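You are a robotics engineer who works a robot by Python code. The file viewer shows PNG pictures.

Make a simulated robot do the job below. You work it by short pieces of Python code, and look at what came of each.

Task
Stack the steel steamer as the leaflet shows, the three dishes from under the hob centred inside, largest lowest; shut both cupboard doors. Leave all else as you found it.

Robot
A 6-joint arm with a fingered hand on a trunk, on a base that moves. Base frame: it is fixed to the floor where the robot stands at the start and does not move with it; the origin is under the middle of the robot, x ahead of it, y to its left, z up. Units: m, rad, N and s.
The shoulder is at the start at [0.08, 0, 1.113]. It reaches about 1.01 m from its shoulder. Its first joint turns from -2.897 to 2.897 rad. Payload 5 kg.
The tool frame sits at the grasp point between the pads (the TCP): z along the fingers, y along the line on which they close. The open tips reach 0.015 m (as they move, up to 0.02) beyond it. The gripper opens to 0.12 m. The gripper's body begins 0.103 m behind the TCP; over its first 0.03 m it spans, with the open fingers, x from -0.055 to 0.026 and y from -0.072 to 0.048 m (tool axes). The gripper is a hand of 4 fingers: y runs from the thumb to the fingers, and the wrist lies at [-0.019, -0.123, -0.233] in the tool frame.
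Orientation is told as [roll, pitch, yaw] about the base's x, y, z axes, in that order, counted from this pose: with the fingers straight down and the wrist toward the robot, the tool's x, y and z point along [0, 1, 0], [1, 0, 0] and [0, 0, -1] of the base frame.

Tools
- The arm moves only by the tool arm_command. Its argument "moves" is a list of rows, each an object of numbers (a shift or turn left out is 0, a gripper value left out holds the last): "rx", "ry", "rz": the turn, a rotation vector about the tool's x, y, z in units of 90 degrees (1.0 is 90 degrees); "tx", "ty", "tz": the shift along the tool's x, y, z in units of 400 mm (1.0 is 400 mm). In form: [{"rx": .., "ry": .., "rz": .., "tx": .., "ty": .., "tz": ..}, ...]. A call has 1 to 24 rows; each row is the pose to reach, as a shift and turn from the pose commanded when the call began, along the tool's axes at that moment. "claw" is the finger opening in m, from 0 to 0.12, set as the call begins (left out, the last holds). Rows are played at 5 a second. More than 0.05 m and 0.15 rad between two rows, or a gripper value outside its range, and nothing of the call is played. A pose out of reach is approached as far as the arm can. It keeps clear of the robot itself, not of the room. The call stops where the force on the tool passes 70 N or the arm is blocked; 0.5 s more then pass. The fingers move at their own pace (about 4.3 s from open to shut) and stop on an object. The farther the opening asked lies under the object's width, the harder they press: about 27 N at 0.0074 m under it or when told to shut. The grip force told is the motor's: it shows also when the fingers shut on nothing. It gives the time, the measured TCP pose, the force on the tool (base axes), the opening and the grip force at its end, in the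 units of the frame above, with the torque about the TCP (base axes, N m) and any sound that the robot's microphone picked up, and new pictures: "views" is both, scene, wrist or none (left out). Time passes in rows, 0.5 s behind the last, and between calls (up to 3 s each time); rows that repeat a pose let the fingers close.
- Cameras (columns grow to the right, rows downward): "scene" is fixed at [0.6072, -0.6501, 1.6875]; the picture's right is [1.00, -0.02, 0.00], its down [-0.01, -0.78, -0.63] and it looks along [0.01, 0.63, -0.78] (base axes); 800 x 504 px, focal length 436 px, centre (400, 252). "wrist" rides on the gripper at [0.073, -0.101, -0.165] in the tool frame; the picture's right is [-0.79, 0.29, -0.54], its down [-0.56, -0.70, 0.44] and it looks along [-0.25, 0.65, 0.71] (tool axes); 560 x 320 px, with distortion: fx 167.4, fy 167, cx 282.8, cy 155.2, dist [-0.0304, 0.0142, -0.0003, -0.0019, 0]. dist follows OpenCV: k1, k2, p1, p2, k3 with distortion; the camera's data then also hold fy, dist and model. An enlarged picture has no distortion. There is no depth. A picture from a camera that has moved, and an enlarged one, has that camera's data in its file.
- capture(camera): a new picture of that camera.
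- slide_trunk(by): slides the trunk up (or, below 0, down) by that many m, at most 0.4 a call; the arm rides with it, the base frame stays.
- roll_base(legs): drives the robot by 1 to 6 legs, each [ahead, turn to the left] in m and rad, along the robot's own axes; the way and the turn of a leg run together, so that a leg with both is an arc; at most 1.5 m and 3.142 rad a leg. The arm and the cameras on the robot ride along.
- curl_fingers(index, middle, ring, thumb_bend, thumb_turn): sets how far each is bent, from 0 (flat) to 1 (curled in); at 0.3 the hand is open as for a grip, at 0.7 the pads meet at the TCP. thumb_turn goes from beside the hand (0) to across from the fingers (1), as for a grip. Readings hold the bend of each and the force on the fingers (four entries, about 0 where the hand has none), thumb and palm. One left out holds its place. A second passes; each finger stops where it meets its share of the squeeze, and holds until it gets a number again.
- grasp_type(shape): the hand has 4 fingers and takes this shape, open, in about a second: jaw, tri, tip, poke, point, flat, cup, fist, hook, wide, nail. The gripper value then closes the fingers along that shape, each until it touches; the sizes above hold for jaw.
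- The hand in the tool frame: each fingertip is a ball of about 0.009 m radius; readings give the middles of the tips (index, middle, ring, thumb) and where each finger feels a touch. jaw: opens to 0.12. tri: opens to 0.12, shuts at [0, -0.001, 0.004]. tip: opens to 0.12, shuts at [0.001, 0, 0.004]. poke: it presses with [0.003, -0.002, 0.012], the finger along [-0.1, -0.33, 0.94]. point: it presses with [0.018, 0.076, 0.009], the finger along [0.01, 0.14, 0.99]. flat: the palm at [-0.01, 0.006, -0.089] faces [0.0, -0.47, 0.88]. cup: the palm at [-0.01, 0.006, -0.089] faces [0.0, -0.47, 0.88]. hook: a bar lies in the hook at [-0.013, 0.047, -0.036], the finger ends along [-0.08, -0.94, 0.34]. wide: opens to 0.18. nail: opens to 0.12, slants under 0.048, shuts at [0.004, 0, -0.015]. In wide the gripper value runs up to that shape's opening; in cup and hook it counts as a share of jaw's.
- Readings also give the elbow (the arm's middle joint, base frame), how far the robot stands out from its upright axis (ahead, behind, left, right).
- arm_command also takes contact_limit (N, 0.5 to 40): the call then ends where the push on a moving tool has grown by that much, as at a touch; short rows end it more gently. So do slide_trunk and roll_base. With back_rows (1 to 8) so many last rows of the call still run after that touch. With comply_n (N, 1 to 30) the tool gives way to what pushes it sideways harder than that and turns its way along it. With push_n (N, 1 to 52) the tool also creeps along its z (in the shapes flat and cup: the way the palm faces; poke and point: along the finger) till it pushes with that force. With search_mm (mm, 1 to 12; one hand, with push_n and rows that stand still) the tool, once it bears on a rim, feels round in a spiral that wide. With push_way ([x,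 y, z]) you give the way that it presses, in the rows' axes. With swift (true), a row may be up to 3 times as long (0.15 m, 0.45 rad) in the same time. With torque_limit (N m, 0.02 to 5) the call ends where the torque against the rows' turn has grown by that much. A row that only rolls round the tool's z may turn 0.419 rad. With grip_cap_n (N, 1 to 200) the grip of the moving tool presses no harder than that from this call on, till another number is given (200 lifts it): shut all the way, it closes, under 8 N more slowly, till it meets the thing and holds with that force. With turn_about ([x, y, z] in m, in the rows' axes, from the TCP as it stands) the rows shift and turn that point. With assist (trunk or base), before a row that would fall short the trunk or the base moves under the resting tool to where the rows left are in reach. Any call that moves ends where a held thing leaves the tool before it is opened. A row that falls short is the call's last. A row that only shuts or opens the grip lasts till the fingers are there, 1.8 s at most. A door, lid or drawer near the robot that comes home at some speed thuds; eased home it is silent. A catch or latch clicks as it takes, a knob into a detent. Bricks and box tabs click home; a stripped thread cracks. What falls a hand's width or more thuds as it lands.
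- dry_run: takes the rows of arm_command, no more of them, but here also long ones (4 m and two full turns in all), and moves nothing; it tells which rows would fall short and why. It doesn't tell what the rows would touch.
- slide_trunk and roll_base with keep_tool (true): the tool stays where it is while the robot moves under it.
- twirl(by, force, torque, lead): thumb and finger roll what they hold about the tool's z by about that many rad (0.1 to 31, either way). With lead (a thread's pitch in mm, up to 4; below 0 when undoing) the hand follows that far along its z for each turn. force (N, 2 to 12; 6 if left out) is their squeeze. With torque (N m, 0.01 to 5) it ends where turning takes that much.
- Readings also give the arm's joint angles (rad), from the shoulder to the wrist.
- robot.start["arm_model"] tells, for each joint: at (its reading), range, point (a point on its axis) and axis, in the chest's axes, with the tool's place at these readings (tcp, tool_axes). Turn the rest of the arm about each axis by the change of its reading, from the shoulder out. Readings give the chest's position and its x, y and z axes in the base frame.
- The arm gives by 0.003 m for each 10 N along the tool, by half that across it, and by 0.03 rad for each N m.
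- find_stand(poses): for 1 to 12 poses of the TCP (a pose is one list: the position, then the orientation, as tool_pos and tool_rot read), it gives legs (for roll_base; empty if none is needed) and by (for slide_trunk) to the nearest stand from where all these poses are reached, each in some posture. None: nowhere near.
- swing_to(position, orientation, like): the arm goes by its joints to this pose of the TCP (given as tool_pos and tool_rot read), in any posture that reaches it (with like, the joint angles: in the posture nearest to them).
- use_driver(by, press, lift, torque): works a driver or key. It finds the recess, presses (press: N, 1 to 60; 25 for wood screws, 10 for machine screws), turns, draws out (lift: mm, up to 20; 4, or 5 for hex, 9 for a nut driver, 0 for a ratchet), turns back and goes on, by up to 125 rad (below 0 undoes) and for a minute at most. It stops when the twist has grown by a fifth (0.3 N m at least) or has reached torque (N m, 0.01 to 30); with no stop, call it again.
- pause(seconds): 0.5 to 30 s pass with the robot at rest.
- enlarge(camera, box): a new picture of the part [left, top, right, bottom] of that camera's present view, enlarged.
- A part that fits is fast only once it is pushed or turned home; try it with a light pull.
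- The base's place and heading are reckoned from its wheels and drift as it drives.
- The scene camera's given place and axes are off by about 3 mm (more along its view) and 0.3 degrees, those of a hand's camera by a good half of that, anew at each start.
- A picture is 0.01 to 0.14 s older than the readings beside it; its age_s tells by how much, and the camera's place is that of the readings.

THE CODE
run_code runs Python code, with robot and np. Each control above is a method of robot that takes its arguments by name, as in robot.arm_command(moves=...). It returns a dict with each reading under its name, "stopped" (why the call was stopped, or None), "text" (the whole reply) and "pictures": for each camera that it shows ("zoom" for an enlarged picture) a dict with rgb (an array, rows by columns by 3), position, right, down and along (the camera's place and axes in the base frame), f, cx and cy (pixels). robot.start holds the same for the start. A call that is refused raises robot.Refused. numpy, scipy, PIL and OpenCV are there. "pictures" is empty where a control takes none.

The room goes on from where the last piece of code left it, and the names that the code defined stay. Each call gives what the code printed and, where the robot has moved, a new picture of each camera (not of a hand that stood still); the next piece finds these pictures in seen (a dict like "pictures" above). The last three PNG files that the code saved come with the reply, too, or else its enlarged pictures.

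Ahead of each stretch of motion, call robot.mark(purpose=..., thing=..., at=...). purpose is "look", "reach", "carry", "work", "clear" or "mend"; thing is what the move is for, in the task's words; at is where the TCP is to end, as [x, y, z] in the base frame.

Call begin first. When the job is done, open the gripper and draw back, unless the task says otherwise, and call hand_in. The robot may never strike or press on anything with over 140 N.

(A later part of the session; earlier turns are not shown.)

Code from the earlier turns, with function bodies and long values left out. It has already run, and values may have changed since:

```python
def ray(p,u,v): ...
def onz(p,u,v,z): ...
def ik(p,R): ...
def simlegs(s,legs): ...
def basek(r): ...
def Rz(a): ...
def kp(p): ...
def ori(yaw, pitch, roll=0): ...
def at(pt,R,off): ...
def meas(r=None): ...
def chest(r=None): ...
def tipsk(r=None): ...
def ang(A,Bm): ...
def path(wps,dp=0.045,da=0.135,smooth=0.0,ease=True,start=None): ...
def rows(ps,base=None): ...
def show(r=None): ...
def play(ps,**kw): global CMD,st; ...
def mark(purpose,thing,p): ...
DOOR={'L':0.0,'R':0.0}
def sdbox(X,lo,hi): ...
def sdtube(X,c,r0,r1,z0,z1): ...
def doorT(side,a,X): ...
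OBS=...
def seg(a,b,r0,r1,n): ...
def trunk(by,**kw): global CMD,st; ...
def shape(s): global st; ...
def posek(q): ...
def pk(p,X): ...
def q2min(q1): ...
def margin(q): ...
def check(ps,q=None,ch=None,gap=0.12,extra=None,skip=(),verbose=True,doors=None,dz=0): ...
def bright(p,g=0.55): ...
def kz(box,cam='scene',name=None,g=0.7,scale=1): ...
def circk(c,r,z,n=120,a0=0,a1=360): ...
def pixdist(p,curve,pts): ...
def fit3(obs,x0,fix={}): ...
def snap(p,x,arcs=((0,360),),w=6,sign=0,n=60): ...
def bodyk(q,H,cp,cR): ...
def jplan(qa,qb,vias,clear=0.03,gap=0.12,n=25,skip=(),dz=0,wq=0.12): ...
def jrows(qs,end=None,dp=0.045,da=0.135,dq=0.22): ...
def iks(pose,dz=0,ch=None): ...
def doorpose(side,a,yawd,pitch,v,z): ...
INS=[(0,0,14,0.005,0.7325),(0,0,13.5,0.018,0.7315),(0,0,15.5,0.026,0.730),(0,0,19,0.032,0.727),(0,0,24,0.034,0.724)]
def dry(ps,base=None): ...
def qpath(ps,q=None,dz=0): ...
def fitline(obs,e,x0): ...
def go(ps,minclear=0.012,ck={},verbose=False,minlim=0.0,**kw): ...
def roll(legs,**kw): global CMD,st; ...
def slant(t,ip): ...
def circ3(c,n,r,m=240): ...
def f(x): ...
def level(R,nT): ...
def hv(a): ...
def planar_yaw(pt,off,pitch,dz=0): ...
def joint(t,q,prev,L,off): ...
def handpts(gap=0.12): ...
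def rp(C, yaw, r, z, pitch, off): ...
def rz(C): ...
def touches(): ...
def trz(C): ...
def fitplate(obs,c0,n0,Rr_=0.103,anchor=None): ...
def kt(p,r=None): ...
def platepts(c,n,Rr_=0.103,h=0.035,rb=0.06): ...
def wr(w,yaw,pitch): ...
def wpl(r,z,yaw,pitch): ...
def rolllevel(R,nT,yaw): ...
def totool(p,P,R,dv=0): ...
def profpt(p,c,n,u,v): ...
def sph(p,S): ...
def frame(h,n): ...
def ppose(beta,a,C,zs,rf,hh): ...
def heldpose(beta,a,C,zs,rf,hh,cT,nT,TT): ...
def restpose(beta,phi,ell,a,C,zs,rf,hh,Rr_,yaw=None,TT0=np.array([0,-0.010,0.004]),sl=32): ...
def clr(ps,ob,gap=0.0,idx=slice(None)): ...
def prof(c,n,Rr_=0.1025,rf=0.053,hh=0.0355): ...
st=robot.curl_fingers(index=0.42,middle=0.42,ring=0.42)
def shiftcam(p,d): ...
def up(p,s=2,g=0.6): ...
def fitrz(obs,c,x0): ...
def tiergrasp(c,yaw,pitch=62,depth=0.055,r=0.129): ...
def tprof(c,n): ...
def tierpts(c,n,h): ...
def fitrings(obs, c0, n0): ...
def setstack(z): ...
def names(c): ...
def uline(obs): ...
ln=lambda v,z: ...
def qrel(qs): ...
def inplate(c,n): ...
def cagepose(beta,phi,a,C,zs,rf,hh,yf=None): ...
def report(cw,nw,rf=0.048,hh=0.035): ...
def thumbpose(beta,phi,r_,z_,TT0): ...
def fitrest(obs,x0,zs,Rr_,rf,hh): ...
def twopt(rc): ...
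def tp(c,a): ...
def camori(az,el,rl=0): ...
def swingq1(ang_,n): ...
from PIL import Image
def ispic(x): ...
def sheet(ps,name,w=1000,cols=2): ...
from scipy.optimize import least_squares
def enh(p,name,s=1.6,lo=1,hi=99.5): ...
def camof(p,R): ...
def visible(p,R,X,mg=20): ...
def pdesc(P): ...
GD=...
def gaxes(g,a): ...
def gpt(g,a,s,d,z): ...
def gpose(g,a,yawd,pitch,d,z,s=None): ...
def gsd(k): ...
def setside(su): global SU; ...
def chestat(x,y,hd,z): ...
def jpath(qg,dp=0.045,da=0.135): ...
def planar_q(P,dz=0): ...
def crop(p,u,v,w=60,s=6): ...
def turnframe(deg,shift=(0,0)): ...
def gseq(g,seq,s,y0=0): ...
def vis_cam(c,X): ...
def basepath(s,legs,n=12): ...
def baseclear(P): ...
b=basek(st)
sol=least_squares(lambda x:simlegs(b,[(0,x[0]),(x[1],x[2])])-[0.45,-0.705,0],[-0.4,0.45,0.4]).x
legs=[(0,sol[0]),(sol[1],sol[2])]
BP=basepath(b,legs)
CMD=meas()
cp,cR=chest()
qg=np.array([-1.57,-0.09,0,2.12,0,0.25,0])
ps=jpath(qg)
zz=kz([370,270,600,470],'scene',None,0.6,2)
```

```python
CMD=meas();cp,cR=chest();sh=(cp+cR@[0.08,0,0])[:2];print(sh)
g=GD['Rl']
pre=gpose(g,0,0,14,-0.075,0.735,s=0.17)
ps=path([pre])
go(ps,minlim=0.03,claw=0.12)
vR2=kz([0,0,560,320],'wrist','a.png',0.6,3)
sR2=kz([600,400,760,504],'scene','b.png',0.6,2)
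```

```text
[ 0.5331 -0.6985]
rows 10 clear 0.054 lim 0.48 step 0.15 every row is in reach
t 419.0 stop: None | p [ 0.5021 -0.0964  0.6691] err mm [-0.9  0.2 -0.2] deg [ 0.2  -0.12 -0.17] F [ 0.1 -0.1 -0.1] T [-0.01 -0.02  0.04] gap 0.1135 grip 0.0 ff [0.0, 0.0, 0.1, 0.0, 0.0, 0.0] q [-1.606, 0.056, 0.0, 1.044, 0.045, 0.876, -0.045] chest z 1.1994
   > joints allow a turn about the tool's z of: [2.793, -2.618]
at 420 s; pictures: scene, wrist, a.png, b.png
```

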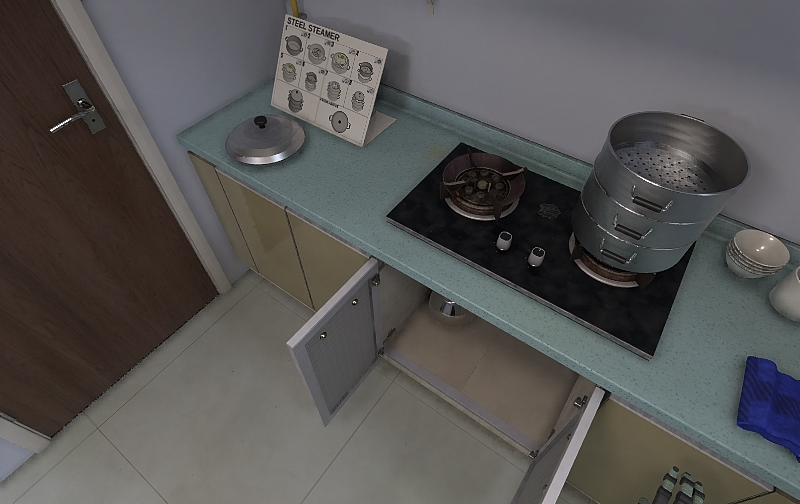

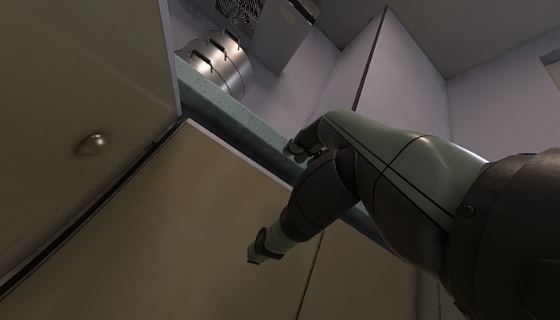

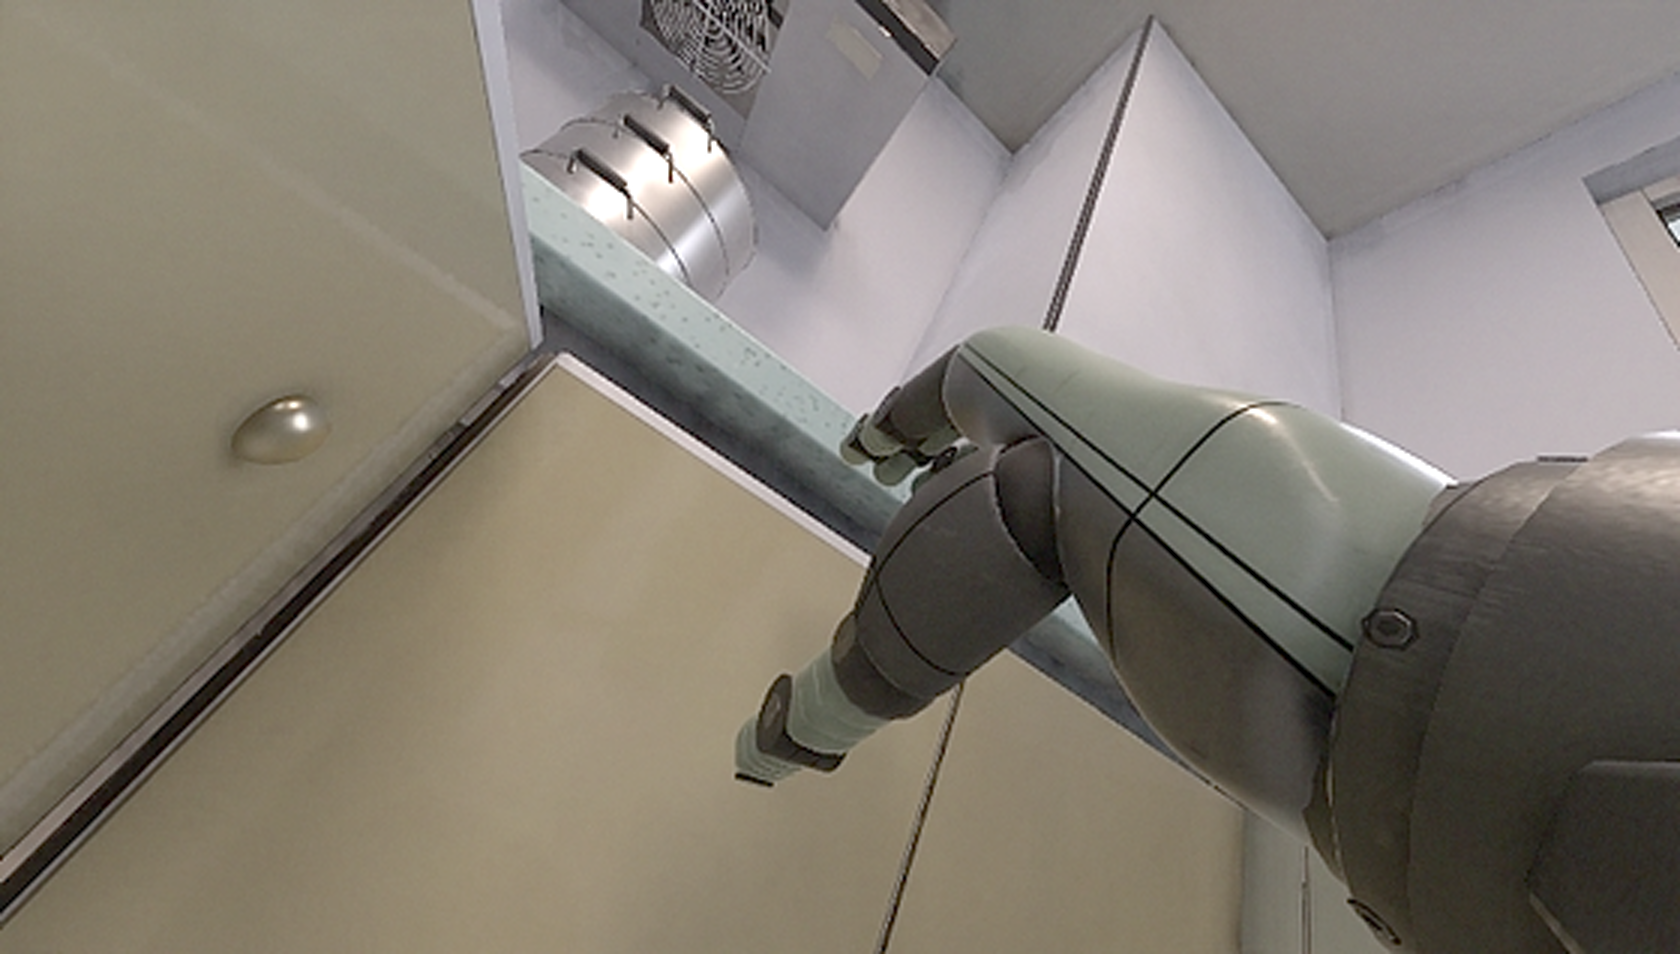

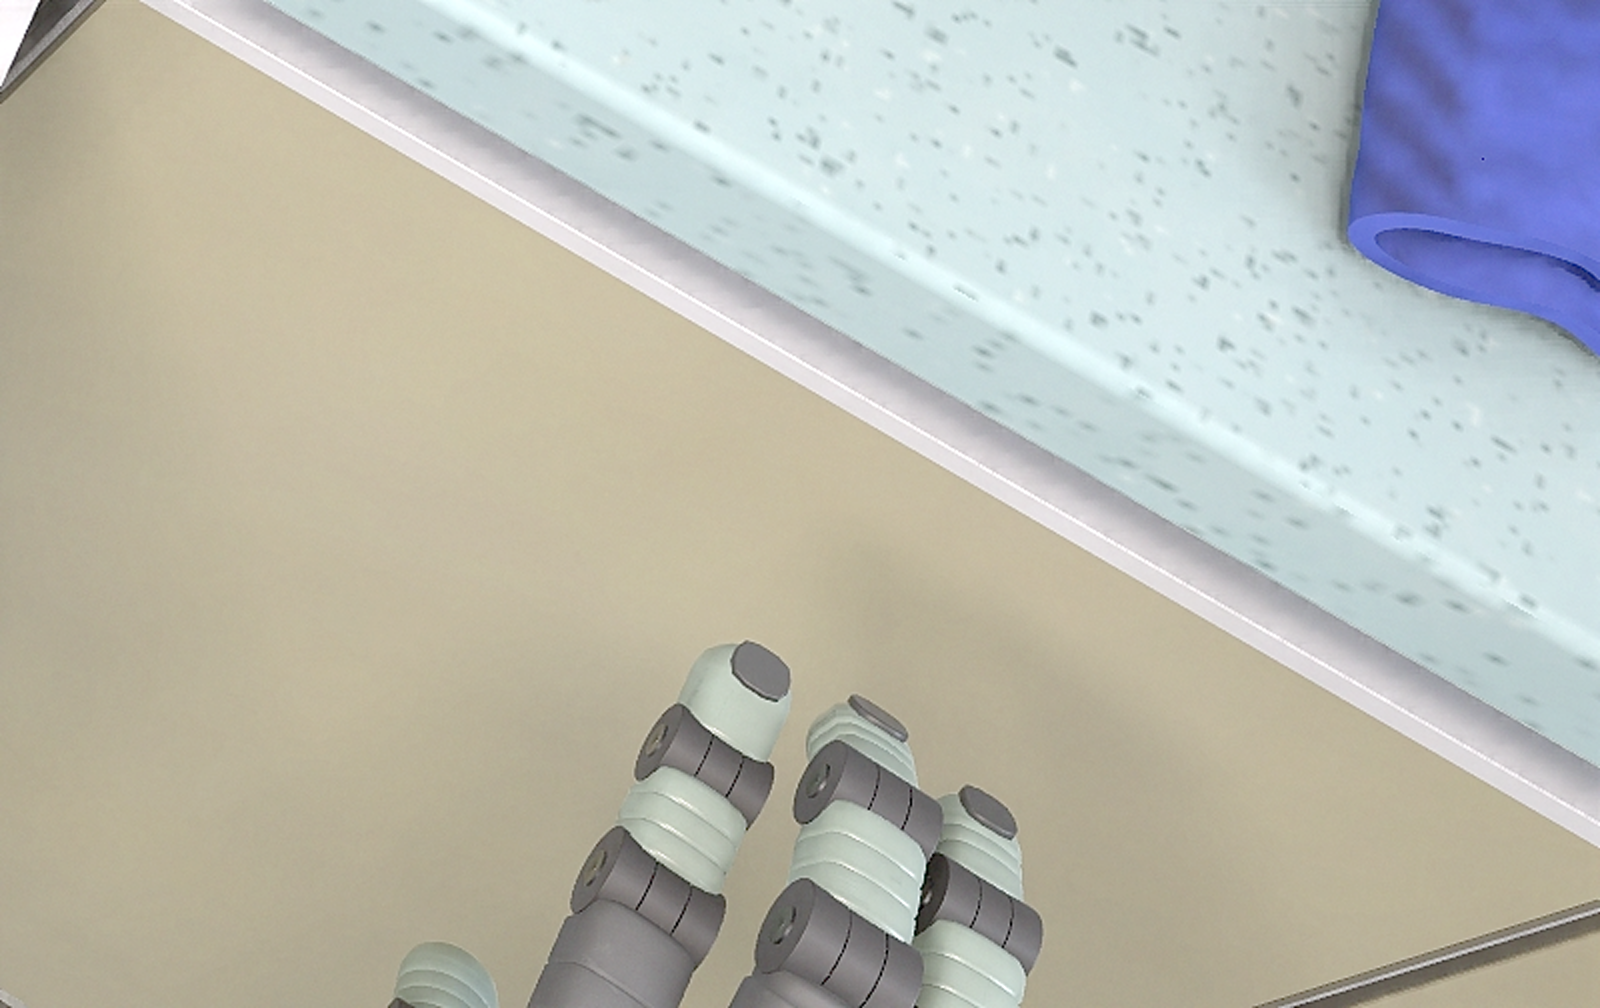

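```python
def movecam(c,x,b):
    Q=Rz(x[2]);c=dict(c);bb=np.array([b[0],b[1],0])
    c['position']=Q@(np.array(c['position'])-bb)+bb+[x[0],x[1],0]
    for k in('right','down','along'): c[k]=Q@np.array(c[k])
    return c
def linedist(c,u,v,P,d):
    o,r=ray(c,u,v);n=np.cross(np.array(P)-o,d);n/=np.linalg.norm(n);return np.dot(r,n)*np.linalg.norm(np.cross(np.array(P)-o,d))
def fitdrift(lines,tips=(),apply=True):
    b=basek(st);bb=np.array([b[0],b[1],0])
    def res(x):
        r=[linedist(movecam(c,x,b),u,v,P,np.array(d,float)) for c,u,v,P,d in lines]
        for c,u,v,X in tips:
            o,d=ray(c,u,v);Y=Rz(x[2])@(X-bb)+bb+[x[0],x[1],0];r+=list(np.cross(Y-o,d)*0.7)
        return r
    s=least_squares(res,[0,0,0]);print('drift',s.x[:2],np.degrees(s.x[2]),'res mm',np.round(s.fun*1000,1))
    if apply: turnframe(-np.degrees(s.x[2]),s.x[:2])
    return s.x
Ux=[1,0,0];Zx=[0,0,1];Vx=[0,1,0]
lines=[(vR2,563,352,[0.346,0,0.722],Ux),(vR2,563,352,[0.346,0,0.722],Zx),(vR2,868,555,[0.5,0,0.722],Ux),(vR2,1200,778,[0.9,0,0.722],Ux),(vR2,958,690,[0.672,0,0.7],Zx),(vR2,879,950,[0.672,0,0.5],Zx),(vR2,3,915,[0.346,0,0.5],Zx),(vR2,1243,830,[1.014,0,0.7],Zx),(vR2,1243,950,[1.014,0,0.6],Zx)]
x_=fitdrift(lines,apply=False)
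x_=fitdrift(lines,[(sR2,735,697,tipsk()[0])],apply=False)
print(onz(sR2,735,697,tipsk()[0][2]),tipsk()[0])
```

```text
drift [ 0.0019 -0.0095] -0.2390889451416742 res mm [-0.7  0.6 -0.8  0.2 -0.1 -0.7 -0.  -0.9  1.1]
drift [ 0.001  -0.0091] -0.3012286967053135 res mm [-0.5  0.6 -0.7  0.2 -0.4 -1.   0.  -0.8  1.1  0.4  0.3  0.3]
[ 0.4982 -0.0849  0.7333] [ 0.4945 -0.0763  0.7333]
at 420 s; pictures: none, as the robot has not moved
```

```python
x_=fitdrift(lines,[(sR2,735,697,tipsk()[0])]);CMD=meas();print(tipsk()[0])
mark('reach','door beside the hob cupboard (search for the third dish)',gpose(g,0,0,22,0.033,0.7245,0.17)[0])
go(path([gpose(g,0,0,14,-0.02,0.734,0.17)],dp=0.03),minclear=0.0)
ps=path(gseq(g,INS[:4]+[(0,0,22,0.0335,0.725)],0.17),dp=0.006,da=0.03)
go(ps,minclear=-0.006,contact_limit=10)
print(tipsk());hzz=kz([620,390,760,480],'scene','a.png',0.6,2)
```

```text
drift [ 0.001  -0.0091] -0.3012286967053135 res mm [-0.5  0.6 -0.7  0.2 -0.4 -1.   0.  -0.8  1.1  0.4  0.3  0.3]
[ 0.4987 -0.0855  0.7333]
rows 4 clear 0.015 lim 0.73 step 0.10 every row is in reach
t 422.0 stop: None | p [ 0.5036 -0.0405  0.6676] err mm [ 0.6  1.  -0.7] deg [-0.02  0.25 -0.12] F [ 0.3 -0.  -1.1] T [-0.02 -0.02  0.01] gap 0.1135 grip 0.1 ff [0.0, 0.1, 0.0, 0.1, 0.0, 0.1] q [-1.606, 0.257, 0.0, 0.764, 0.035, 0.951, -0.028] chest z 1.1994
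   > joints allow a turn about the tool's z of: [2.793, -2.618]
rows 13 clear -0.005 lim 0.34 step 0.12 every row is in reach
t 425.1 stop: stopped in row 11: the force on the tool changed by as much as was asked; the commanded pose now lies on the row's line, as far along as the tool got | p [0.5033 0.0002 0.6658] err mm [ 0.3 -2.8  2.9] deg [ 6.09  0.53 -0.02] F [-0.  -1.5 -1.4] T [0.14 0.1  0.01] gap 0.1144 grip 0.2 ff [2.4, 3.9, 0.1, 0.0, 0.0, 0.0] q [-1.602, 0.41, 0.0, 0.534, 0.03, 0.993, -0.016] chest z 1.1994
   > touch: [[0.0096, 0.0535, -0.0169], [-0.0141, 0.0865, -0.0418], -, -]
   > joints allow a turn about the tool's z of: [2.793, -2.618]
   > stopped in row 11: the force on the tool changed by as much as was asked; the commanded pose now lies on the row's line, as far along as the tool got
[[ 0.4959  0.0244  0.7319]
 [ 0.5171  0.0241  0.7304]
 [ 0.54    0.0192  0.7318]
 [ 0.5022 -0.0177  0.5983]]
at 425 s; pictures: scene, wrist, a.png
```

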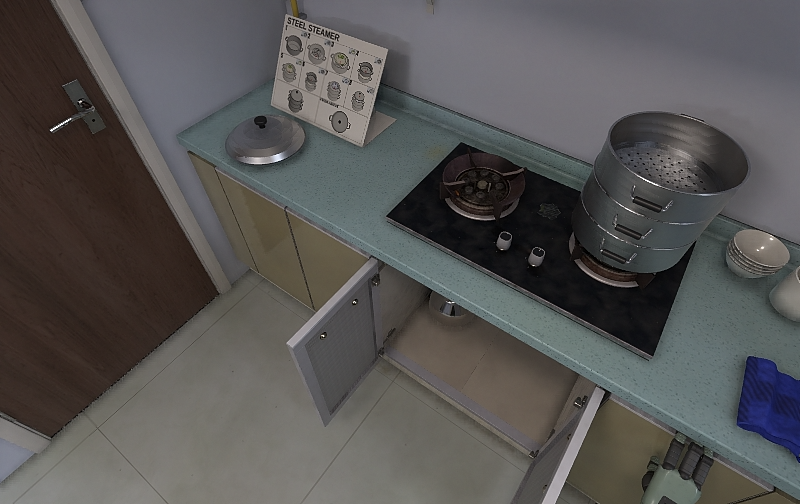

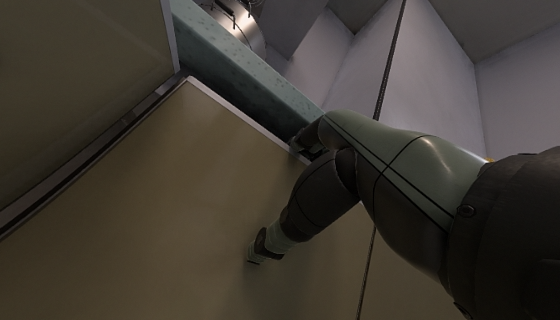

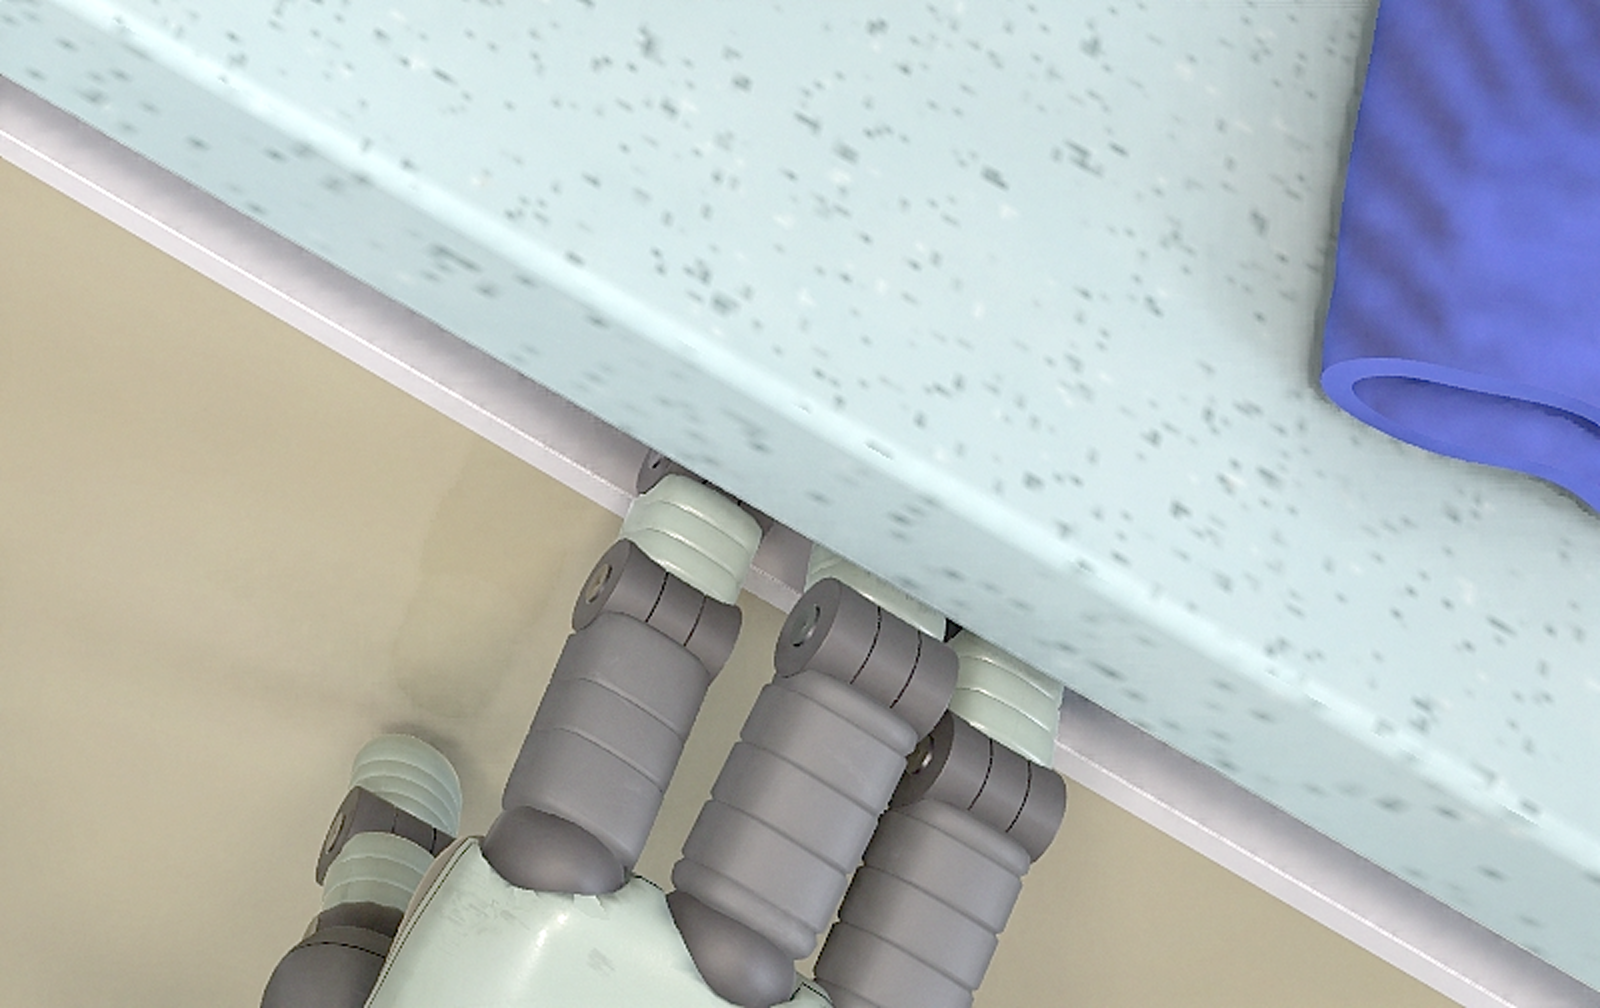

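```python
CMD=meas()
ps=path(gseq(g,[(0,0,19,0.031,0.7265),(0,0,23,0.033,0.724)],0.17),dp=0.006,da=0.03)
go(ps,minclear=-0.007)
print(tipsk());h0=kz([590,380,790,504],'scene',None,0.6,2)
mark('work','door beside the hob cupboard (search for the third dish)',CMD[0]+[0,-0.015,0])
ps=path(gseq(g,[(0,0,24,0.017,0.7235)],0.17),dp=0.002,da=0.03,ease=False)
play(ps,contact_limit=18)
print(tipsk());h1=kz([590,380,790,504],'scene','a.png',0.6,2)
Image.fromarray(np.clip(128+3*(h1['rgb'].astype(int)-h0['rgb']),0,255).astype(np.uint8)).save('b.png')
```

```text
rows 6 clear -0.006 lim 0.54 step 0.07 every row is in reach
t 426.8 stop: None | p [ 0.5036 -0.0039  0.6644] err mm [ 0.6 -5.4  2. ] deg [ 2.39  0.03 -0.32] F [ -0.3 -14.   -2.4] T [ 1.64  0.16 -0.17] gap 0.1129 grip 0.1 ff [7.4, 18.7, 0.2, 0.0, 0.0, 0.0] q [-1.604, 0.305, 0.0, 0.785, 0.049, 0.764, -0.044] chest z 1.1994
   > touch: [[0.009, 0.056, -0.0158], [-0.014, 0.0852, -0.0451], -, -]
   > joints allow a turn about the tool's z of: [2.793, -2.618]
[[ 0.4964  0.0233  0.7295]
 [ 0.5191  0.0249  0.7272]
 [ 0.5397  0.0217  0.7298]
 [ 0.5029 -0.0273  0.5986]]
t 429.1 stop: None | p [ 0.5039 -0.013   0.6651] err mm [0.9 2.6 2.6] deg [0.52 0.07 0.01] F [0.7 3.7 4. ] T [0.11 0.23 0.02] gap 0.1121 grip 0.1 ff [11.5, 8.9, 0.9, 0.0, 0.0, 0.1] q [-1.6, 0.241, 0.0, 0.932, 0.035, 0.632, -0.031] chest z 1.1995
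   > touch: [[0.0072, 0.0606, -0.0013], [-0.0137, 0.085, -0.0423], [-0.0364, 0.0615, -0.0002], -]
   > joints allow a turn about the tool's z of: [2.793, -2.618]
[[ 0.4953  0.0189  0.7265]
 [ 0.5178  0.0197  0.7245]
 [ 0.5398  0.0161  0.7291]
 [ 0.5033 -0.0396  0.6006]]
at 429 s; pictures: scene, wrist, a.png, b.png
```

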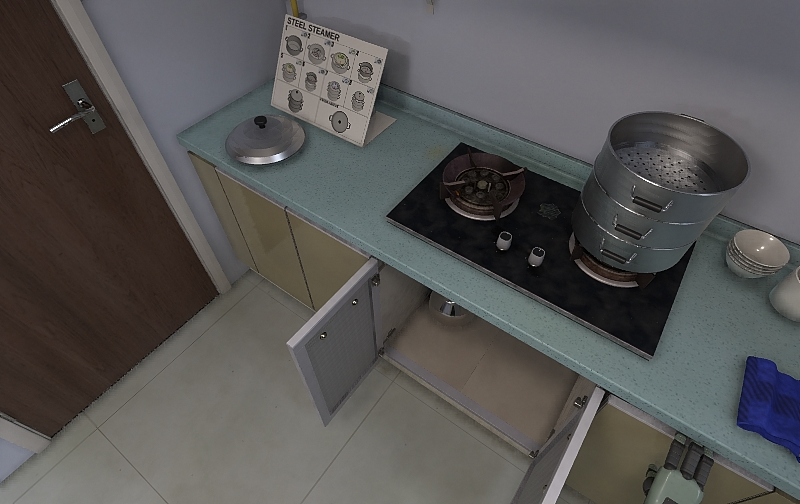

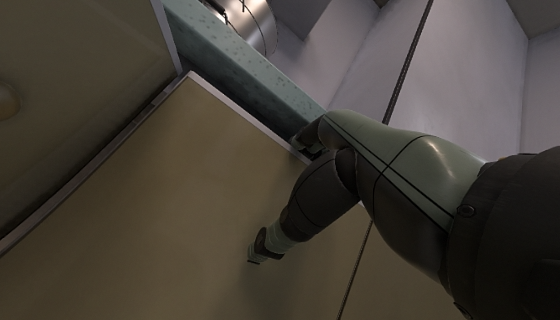

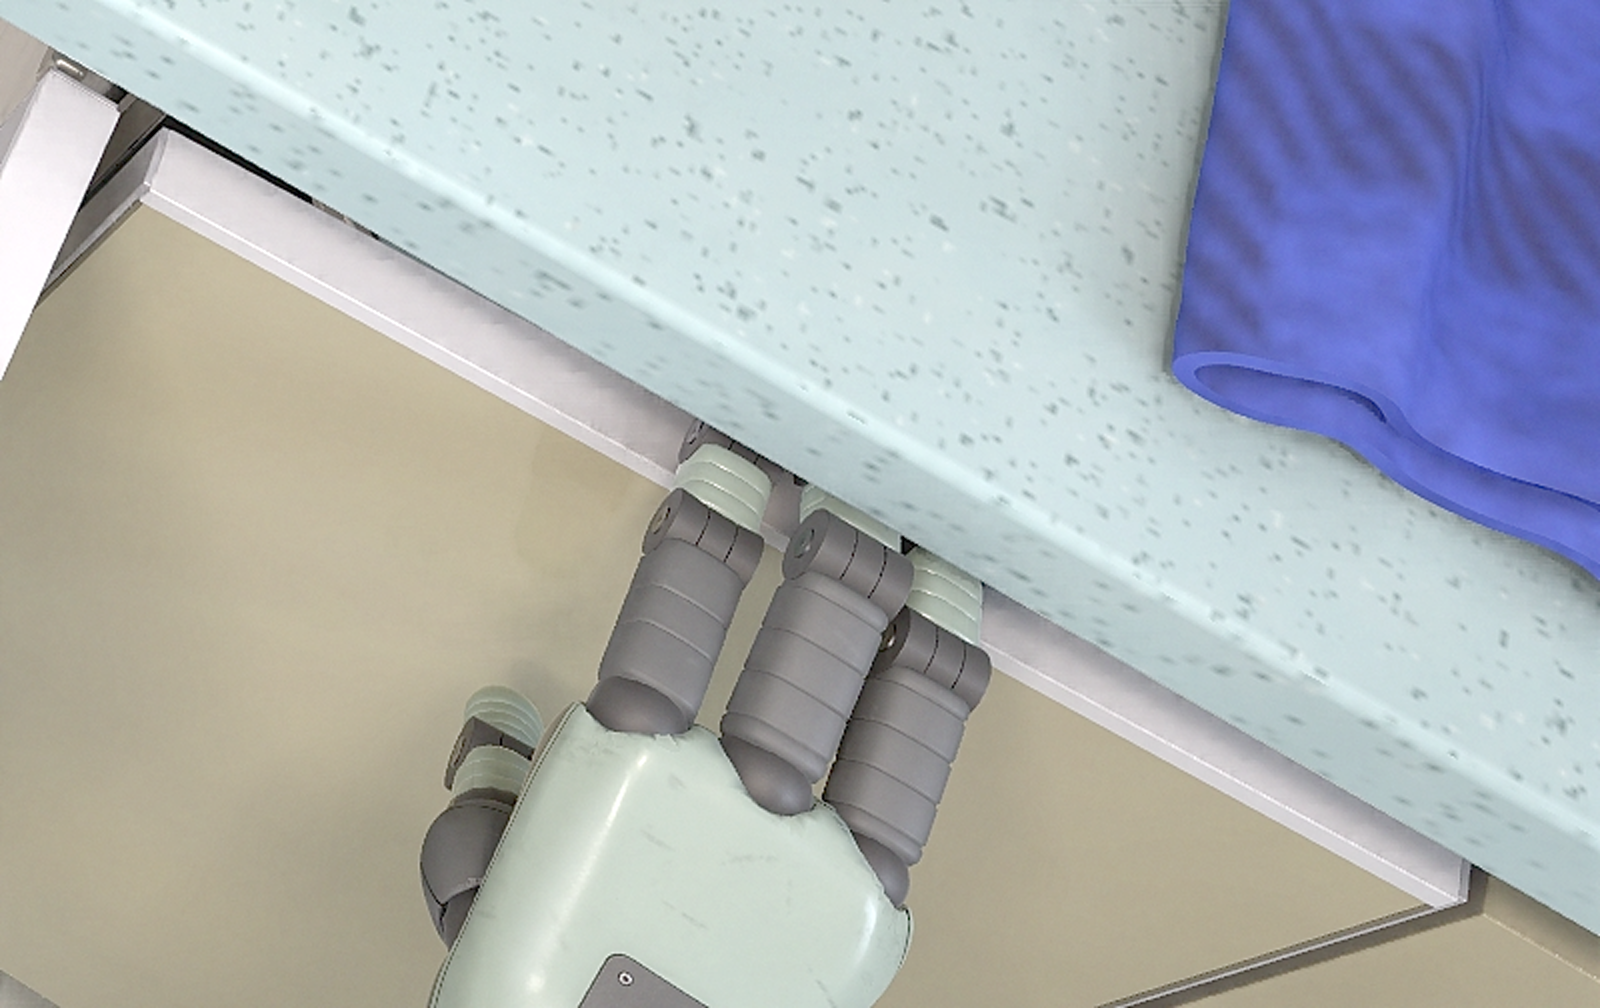

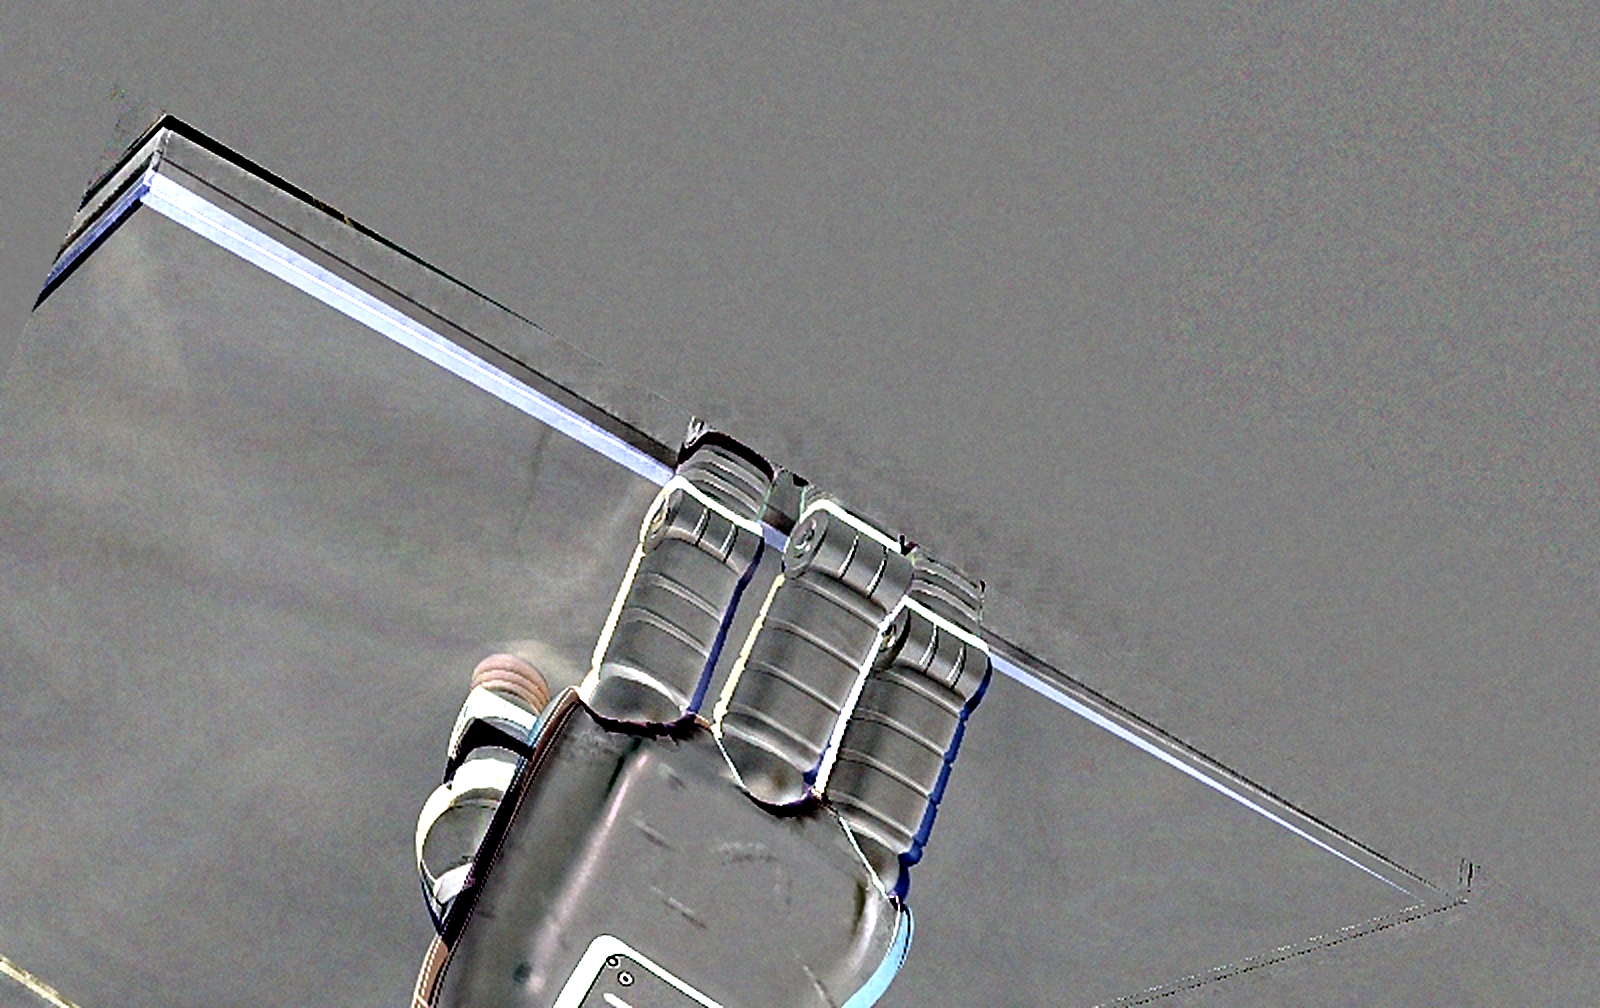

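```python
g=GD['Rr'];OBS['doorRr']=gsd('Rr');DOOR['Rr']=1.5
OBS['cabR']=lambda X:np.minimum.reduce([sdbox(X,[0.325,0.02,0],[0.36,0.6,0.721]),sdbox(X,[0.66,0.02,0],[1.1,0.6,0.721]),sdbox(X,[0.675,0,0],[1.1,0.6,0.721]),sdbox(X,[0.325,0.02,0],[1.1,0.6,0.11])])
sR=0.155
SEQ1=[(3.5,1,28.5,0.0215,0.7222),(7,4,35,0.024,0.7205),(13,9,43,0.027,0.718),(20,16,50,0.031,0.715)]
SEQ2=[(28,22,55,0.035,0.712),(38,27,58,0.038,0.709),(50,32,60,0.041,0.706),(62,36,60,0.044,0.705),(74,40,60,0.047,0.704),(82,42,60,0.048,0.704)]
o=check(gseq(g,SEQ1+SEQ2,sR),doors=[{'Rr':s[0]} for s in SEQ1+SEQ2])
```

```text
0 [ 0.503 -0.026  0.664] [-1.59  0.16  1.11 -0.    0.45  0.  ] lim 0.88 step 0.18 doorRr -0.006 top 0.004
1 [ 0.504 -0.04   0.667] [-1.56  0.1   1.29 -0.4   0.23  0.39] lim 0.82 step 0.40 doorRr -0.007 top 0.005
2 [ 0.509 -0.061  0.671] [-1.49  0.06  1.47 -1.81  0.25  1.79] lim 0.78 step 1.41 doorRr -0.007 top 0.009
3 [ 0.518 -0.082  0.674] [-1.4   0.05  1.57 -2.13  0.53  2.09] lim 0.73 step 0.33 doorRr -0.006 top 0.018
4 [ 0.528 -0.102  0.677] [-1.33  0.06  1.62 -2.19  0.76  2.12] lim 0.68 step 0.23 doorRr -0.005 top 0.031
5 [ 0.542 -0.126  0.677] [-1.26  0.07  1.66 -2.17  0.94  2.08] lim 0.69 step 0.18 doorRr -0.002 top 0.049
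6 [ 0.562 -0.153  0.676] [-1.17  0.07  1.67 -2.13  1.11  2.  ] lim 0.73 step 0.17 doorRr -0.002 top 0.071
7 [ 0.586 -0.175  0.675] [-1.08  0.08  1.65 -2.07  1.24  1.91] lim 0.55 step 0.13 doorRr -0.002 top 0.093
8 [ 0.613 -0.193  0.674] [-0.99  0.12  1.61 -2.02  1.38  1.83] lim 0.51 step 0.13 doorRr -0.001 top 0.110
9 [ 0.634 -0.202  0.674] [-0.93  0.15  1.57 -2.    1.45  1.78] lim 0.51 step 0.08 doorRr -0.001 top 0.120
at 429 s; pictures: none, as the robot has not moved
```

```python
mark('work','door beside the hob cupboard (search for the third dish)',gseq(g,SEQ2,sR)[-1][0])
ps=path(gseq(g,SEQ1,sR),dp=0.008,da=0.04)
play(ps,contact_limit=20)
print(tipsk());h1=kz([590,380,790,504],'scene','a.png',0.6,2)
```

```text
t 433.2 stop: None | p [ 0.519  -0.0804  0.6817] err mm [1.3 1.3 7.2] deg [ 0.41 -0.02 -0.16] F [-1.6 -0.3  8.5] T [0.26 0.09 0.02] gap 0.1116 grip 0.1 ff [7.6, 0.0, 0.1, 0.0, 0.0, 0.1] q [-1.403, 0.058, 0.0, 1.578, -2.149, 0.527, 2.112] chest z 1.1995
   > touch: [[0.0078, 0.0532, -0.0086], -, -, -]
   > joints allow a turn about the tool's z of: [0.175, -2.618]
[[ 0.4979 -0.0355  0.7165]
 [ 0.5179 -0.0242  0.7243]
 [ 0.5389 -0.0196  0.7257]
 [ 0.5329 -0.1308  0.6355]]
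at 433 s; pictures: scene, wrist, a.png
```

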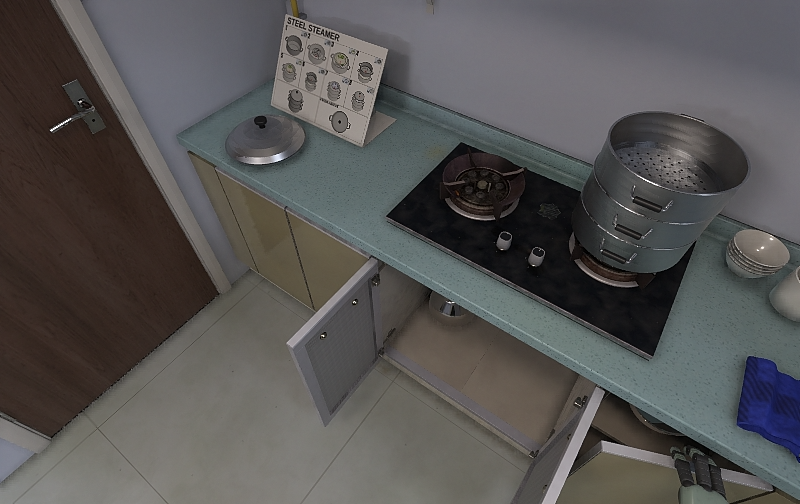

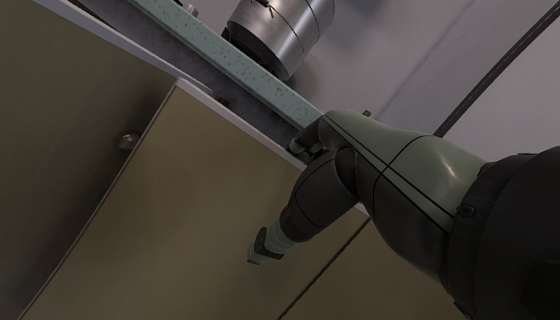

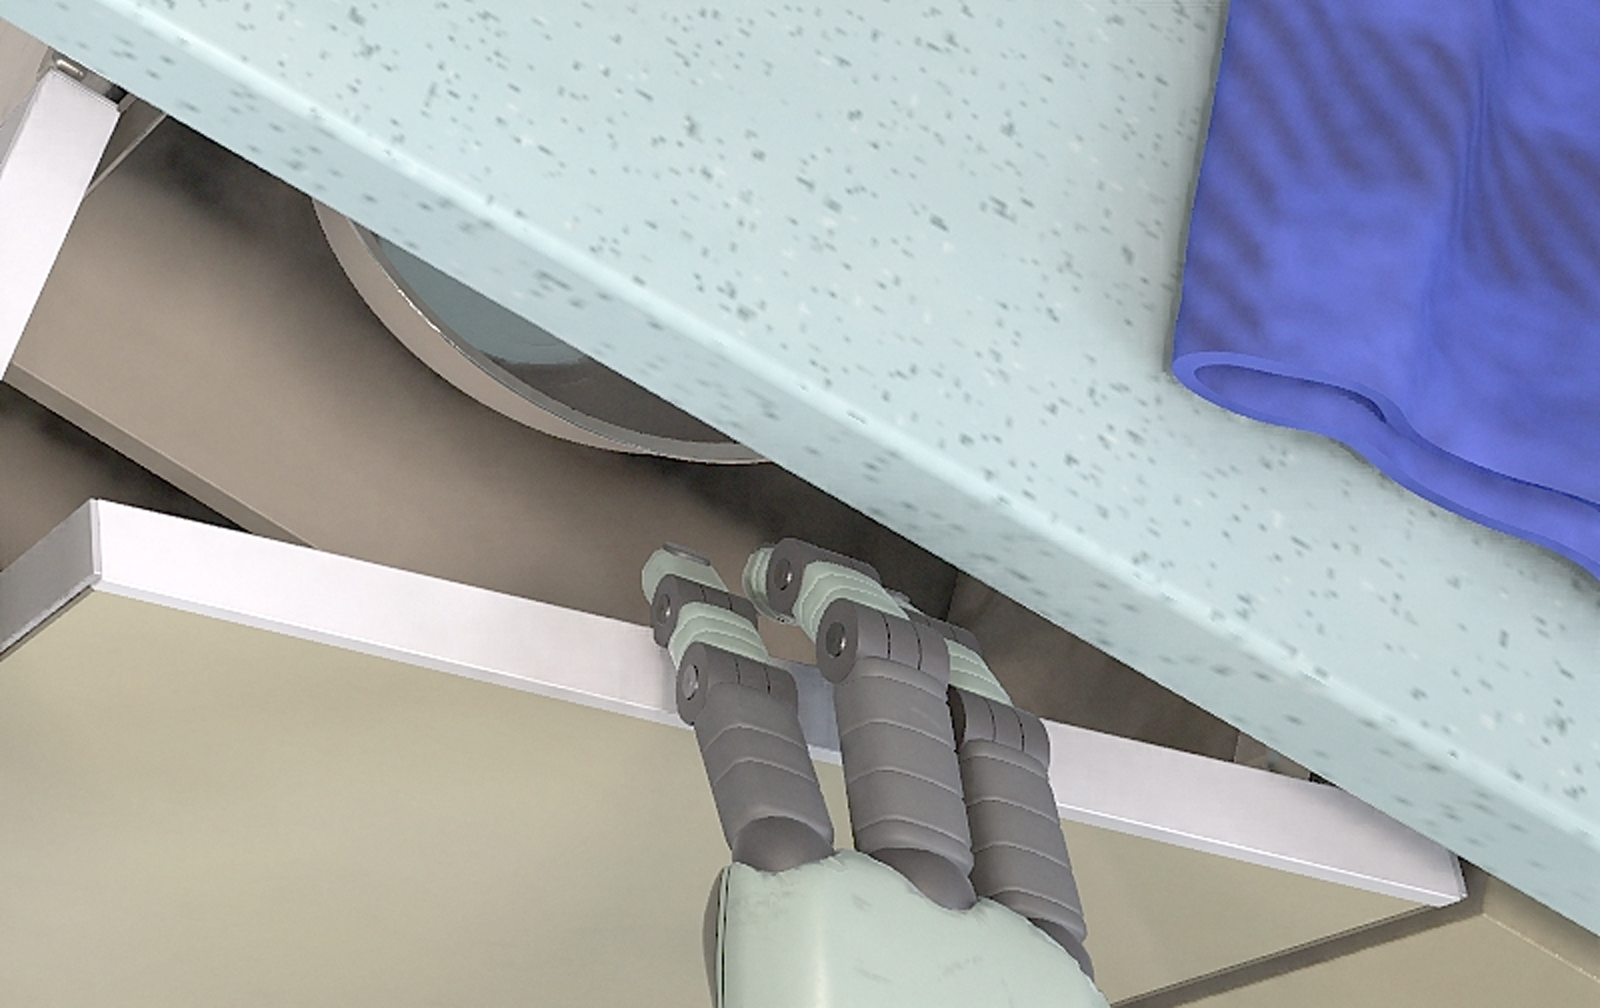

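```python
def doorang(c,u,v,g):
    P=onz(c,u,v,0.722)-g['H'];e,n=gaxes(g,0);return np.degrees(np.arctan2(-P@n,P@e)),np.hypot(P[0],P[1])
print(doorang(h1,97,580,g))
SEQ2=[(28,22,56,0.036,0.715),(38,27,60,0.039,0.712),(50,32,62,0.041,0.709),(62,36,62,0.044,0.707),(74,40,62,0.047,0.706),(82,42,62,0.048,0.706)]
ps=path(gseq(g,SEQ2,sR),dp=0.016,da=0.06)
play(ps)
print(tipsk());h1=kz([540,360,800,504],'scene','a.png',0.6,2);vR3=kz([0,0,560,320],'wrist','b.png',0.55,3)
```

```text
(np.float64(22.193379860360515), np.float64(0.3252579065750464))
t 439.3 stop: None | p [ 0.6338 -0.2025  0.6805] err mm [-1.   0.7  2.5] deg [-0.06 -0.33  0.03] F [-0.1  0.6 -0.4] T [-0.01 -0.02 -0.01] gap 0.1127 grip 0.0 ff [0.1, 0.1, 0.0, 0.1, 0.0, 0.0] q [-0.948, 0.152, 0.0, 1.614, -2.046, 1.466, 1.834] chest z 1.1993
   > joints allow a turn about the tool's z of: [0.873, -1.047]
[[ 0.5869 -0.1625  0.7082]
 [ 0.6026 -0.1467  0.7102]
 [ 0.6189 -0.1325  0.7133]
 [ 0.6745 -0.2482  0.6469]]
at 440 s; pictures: scene, wrist, a.png, b.png
```

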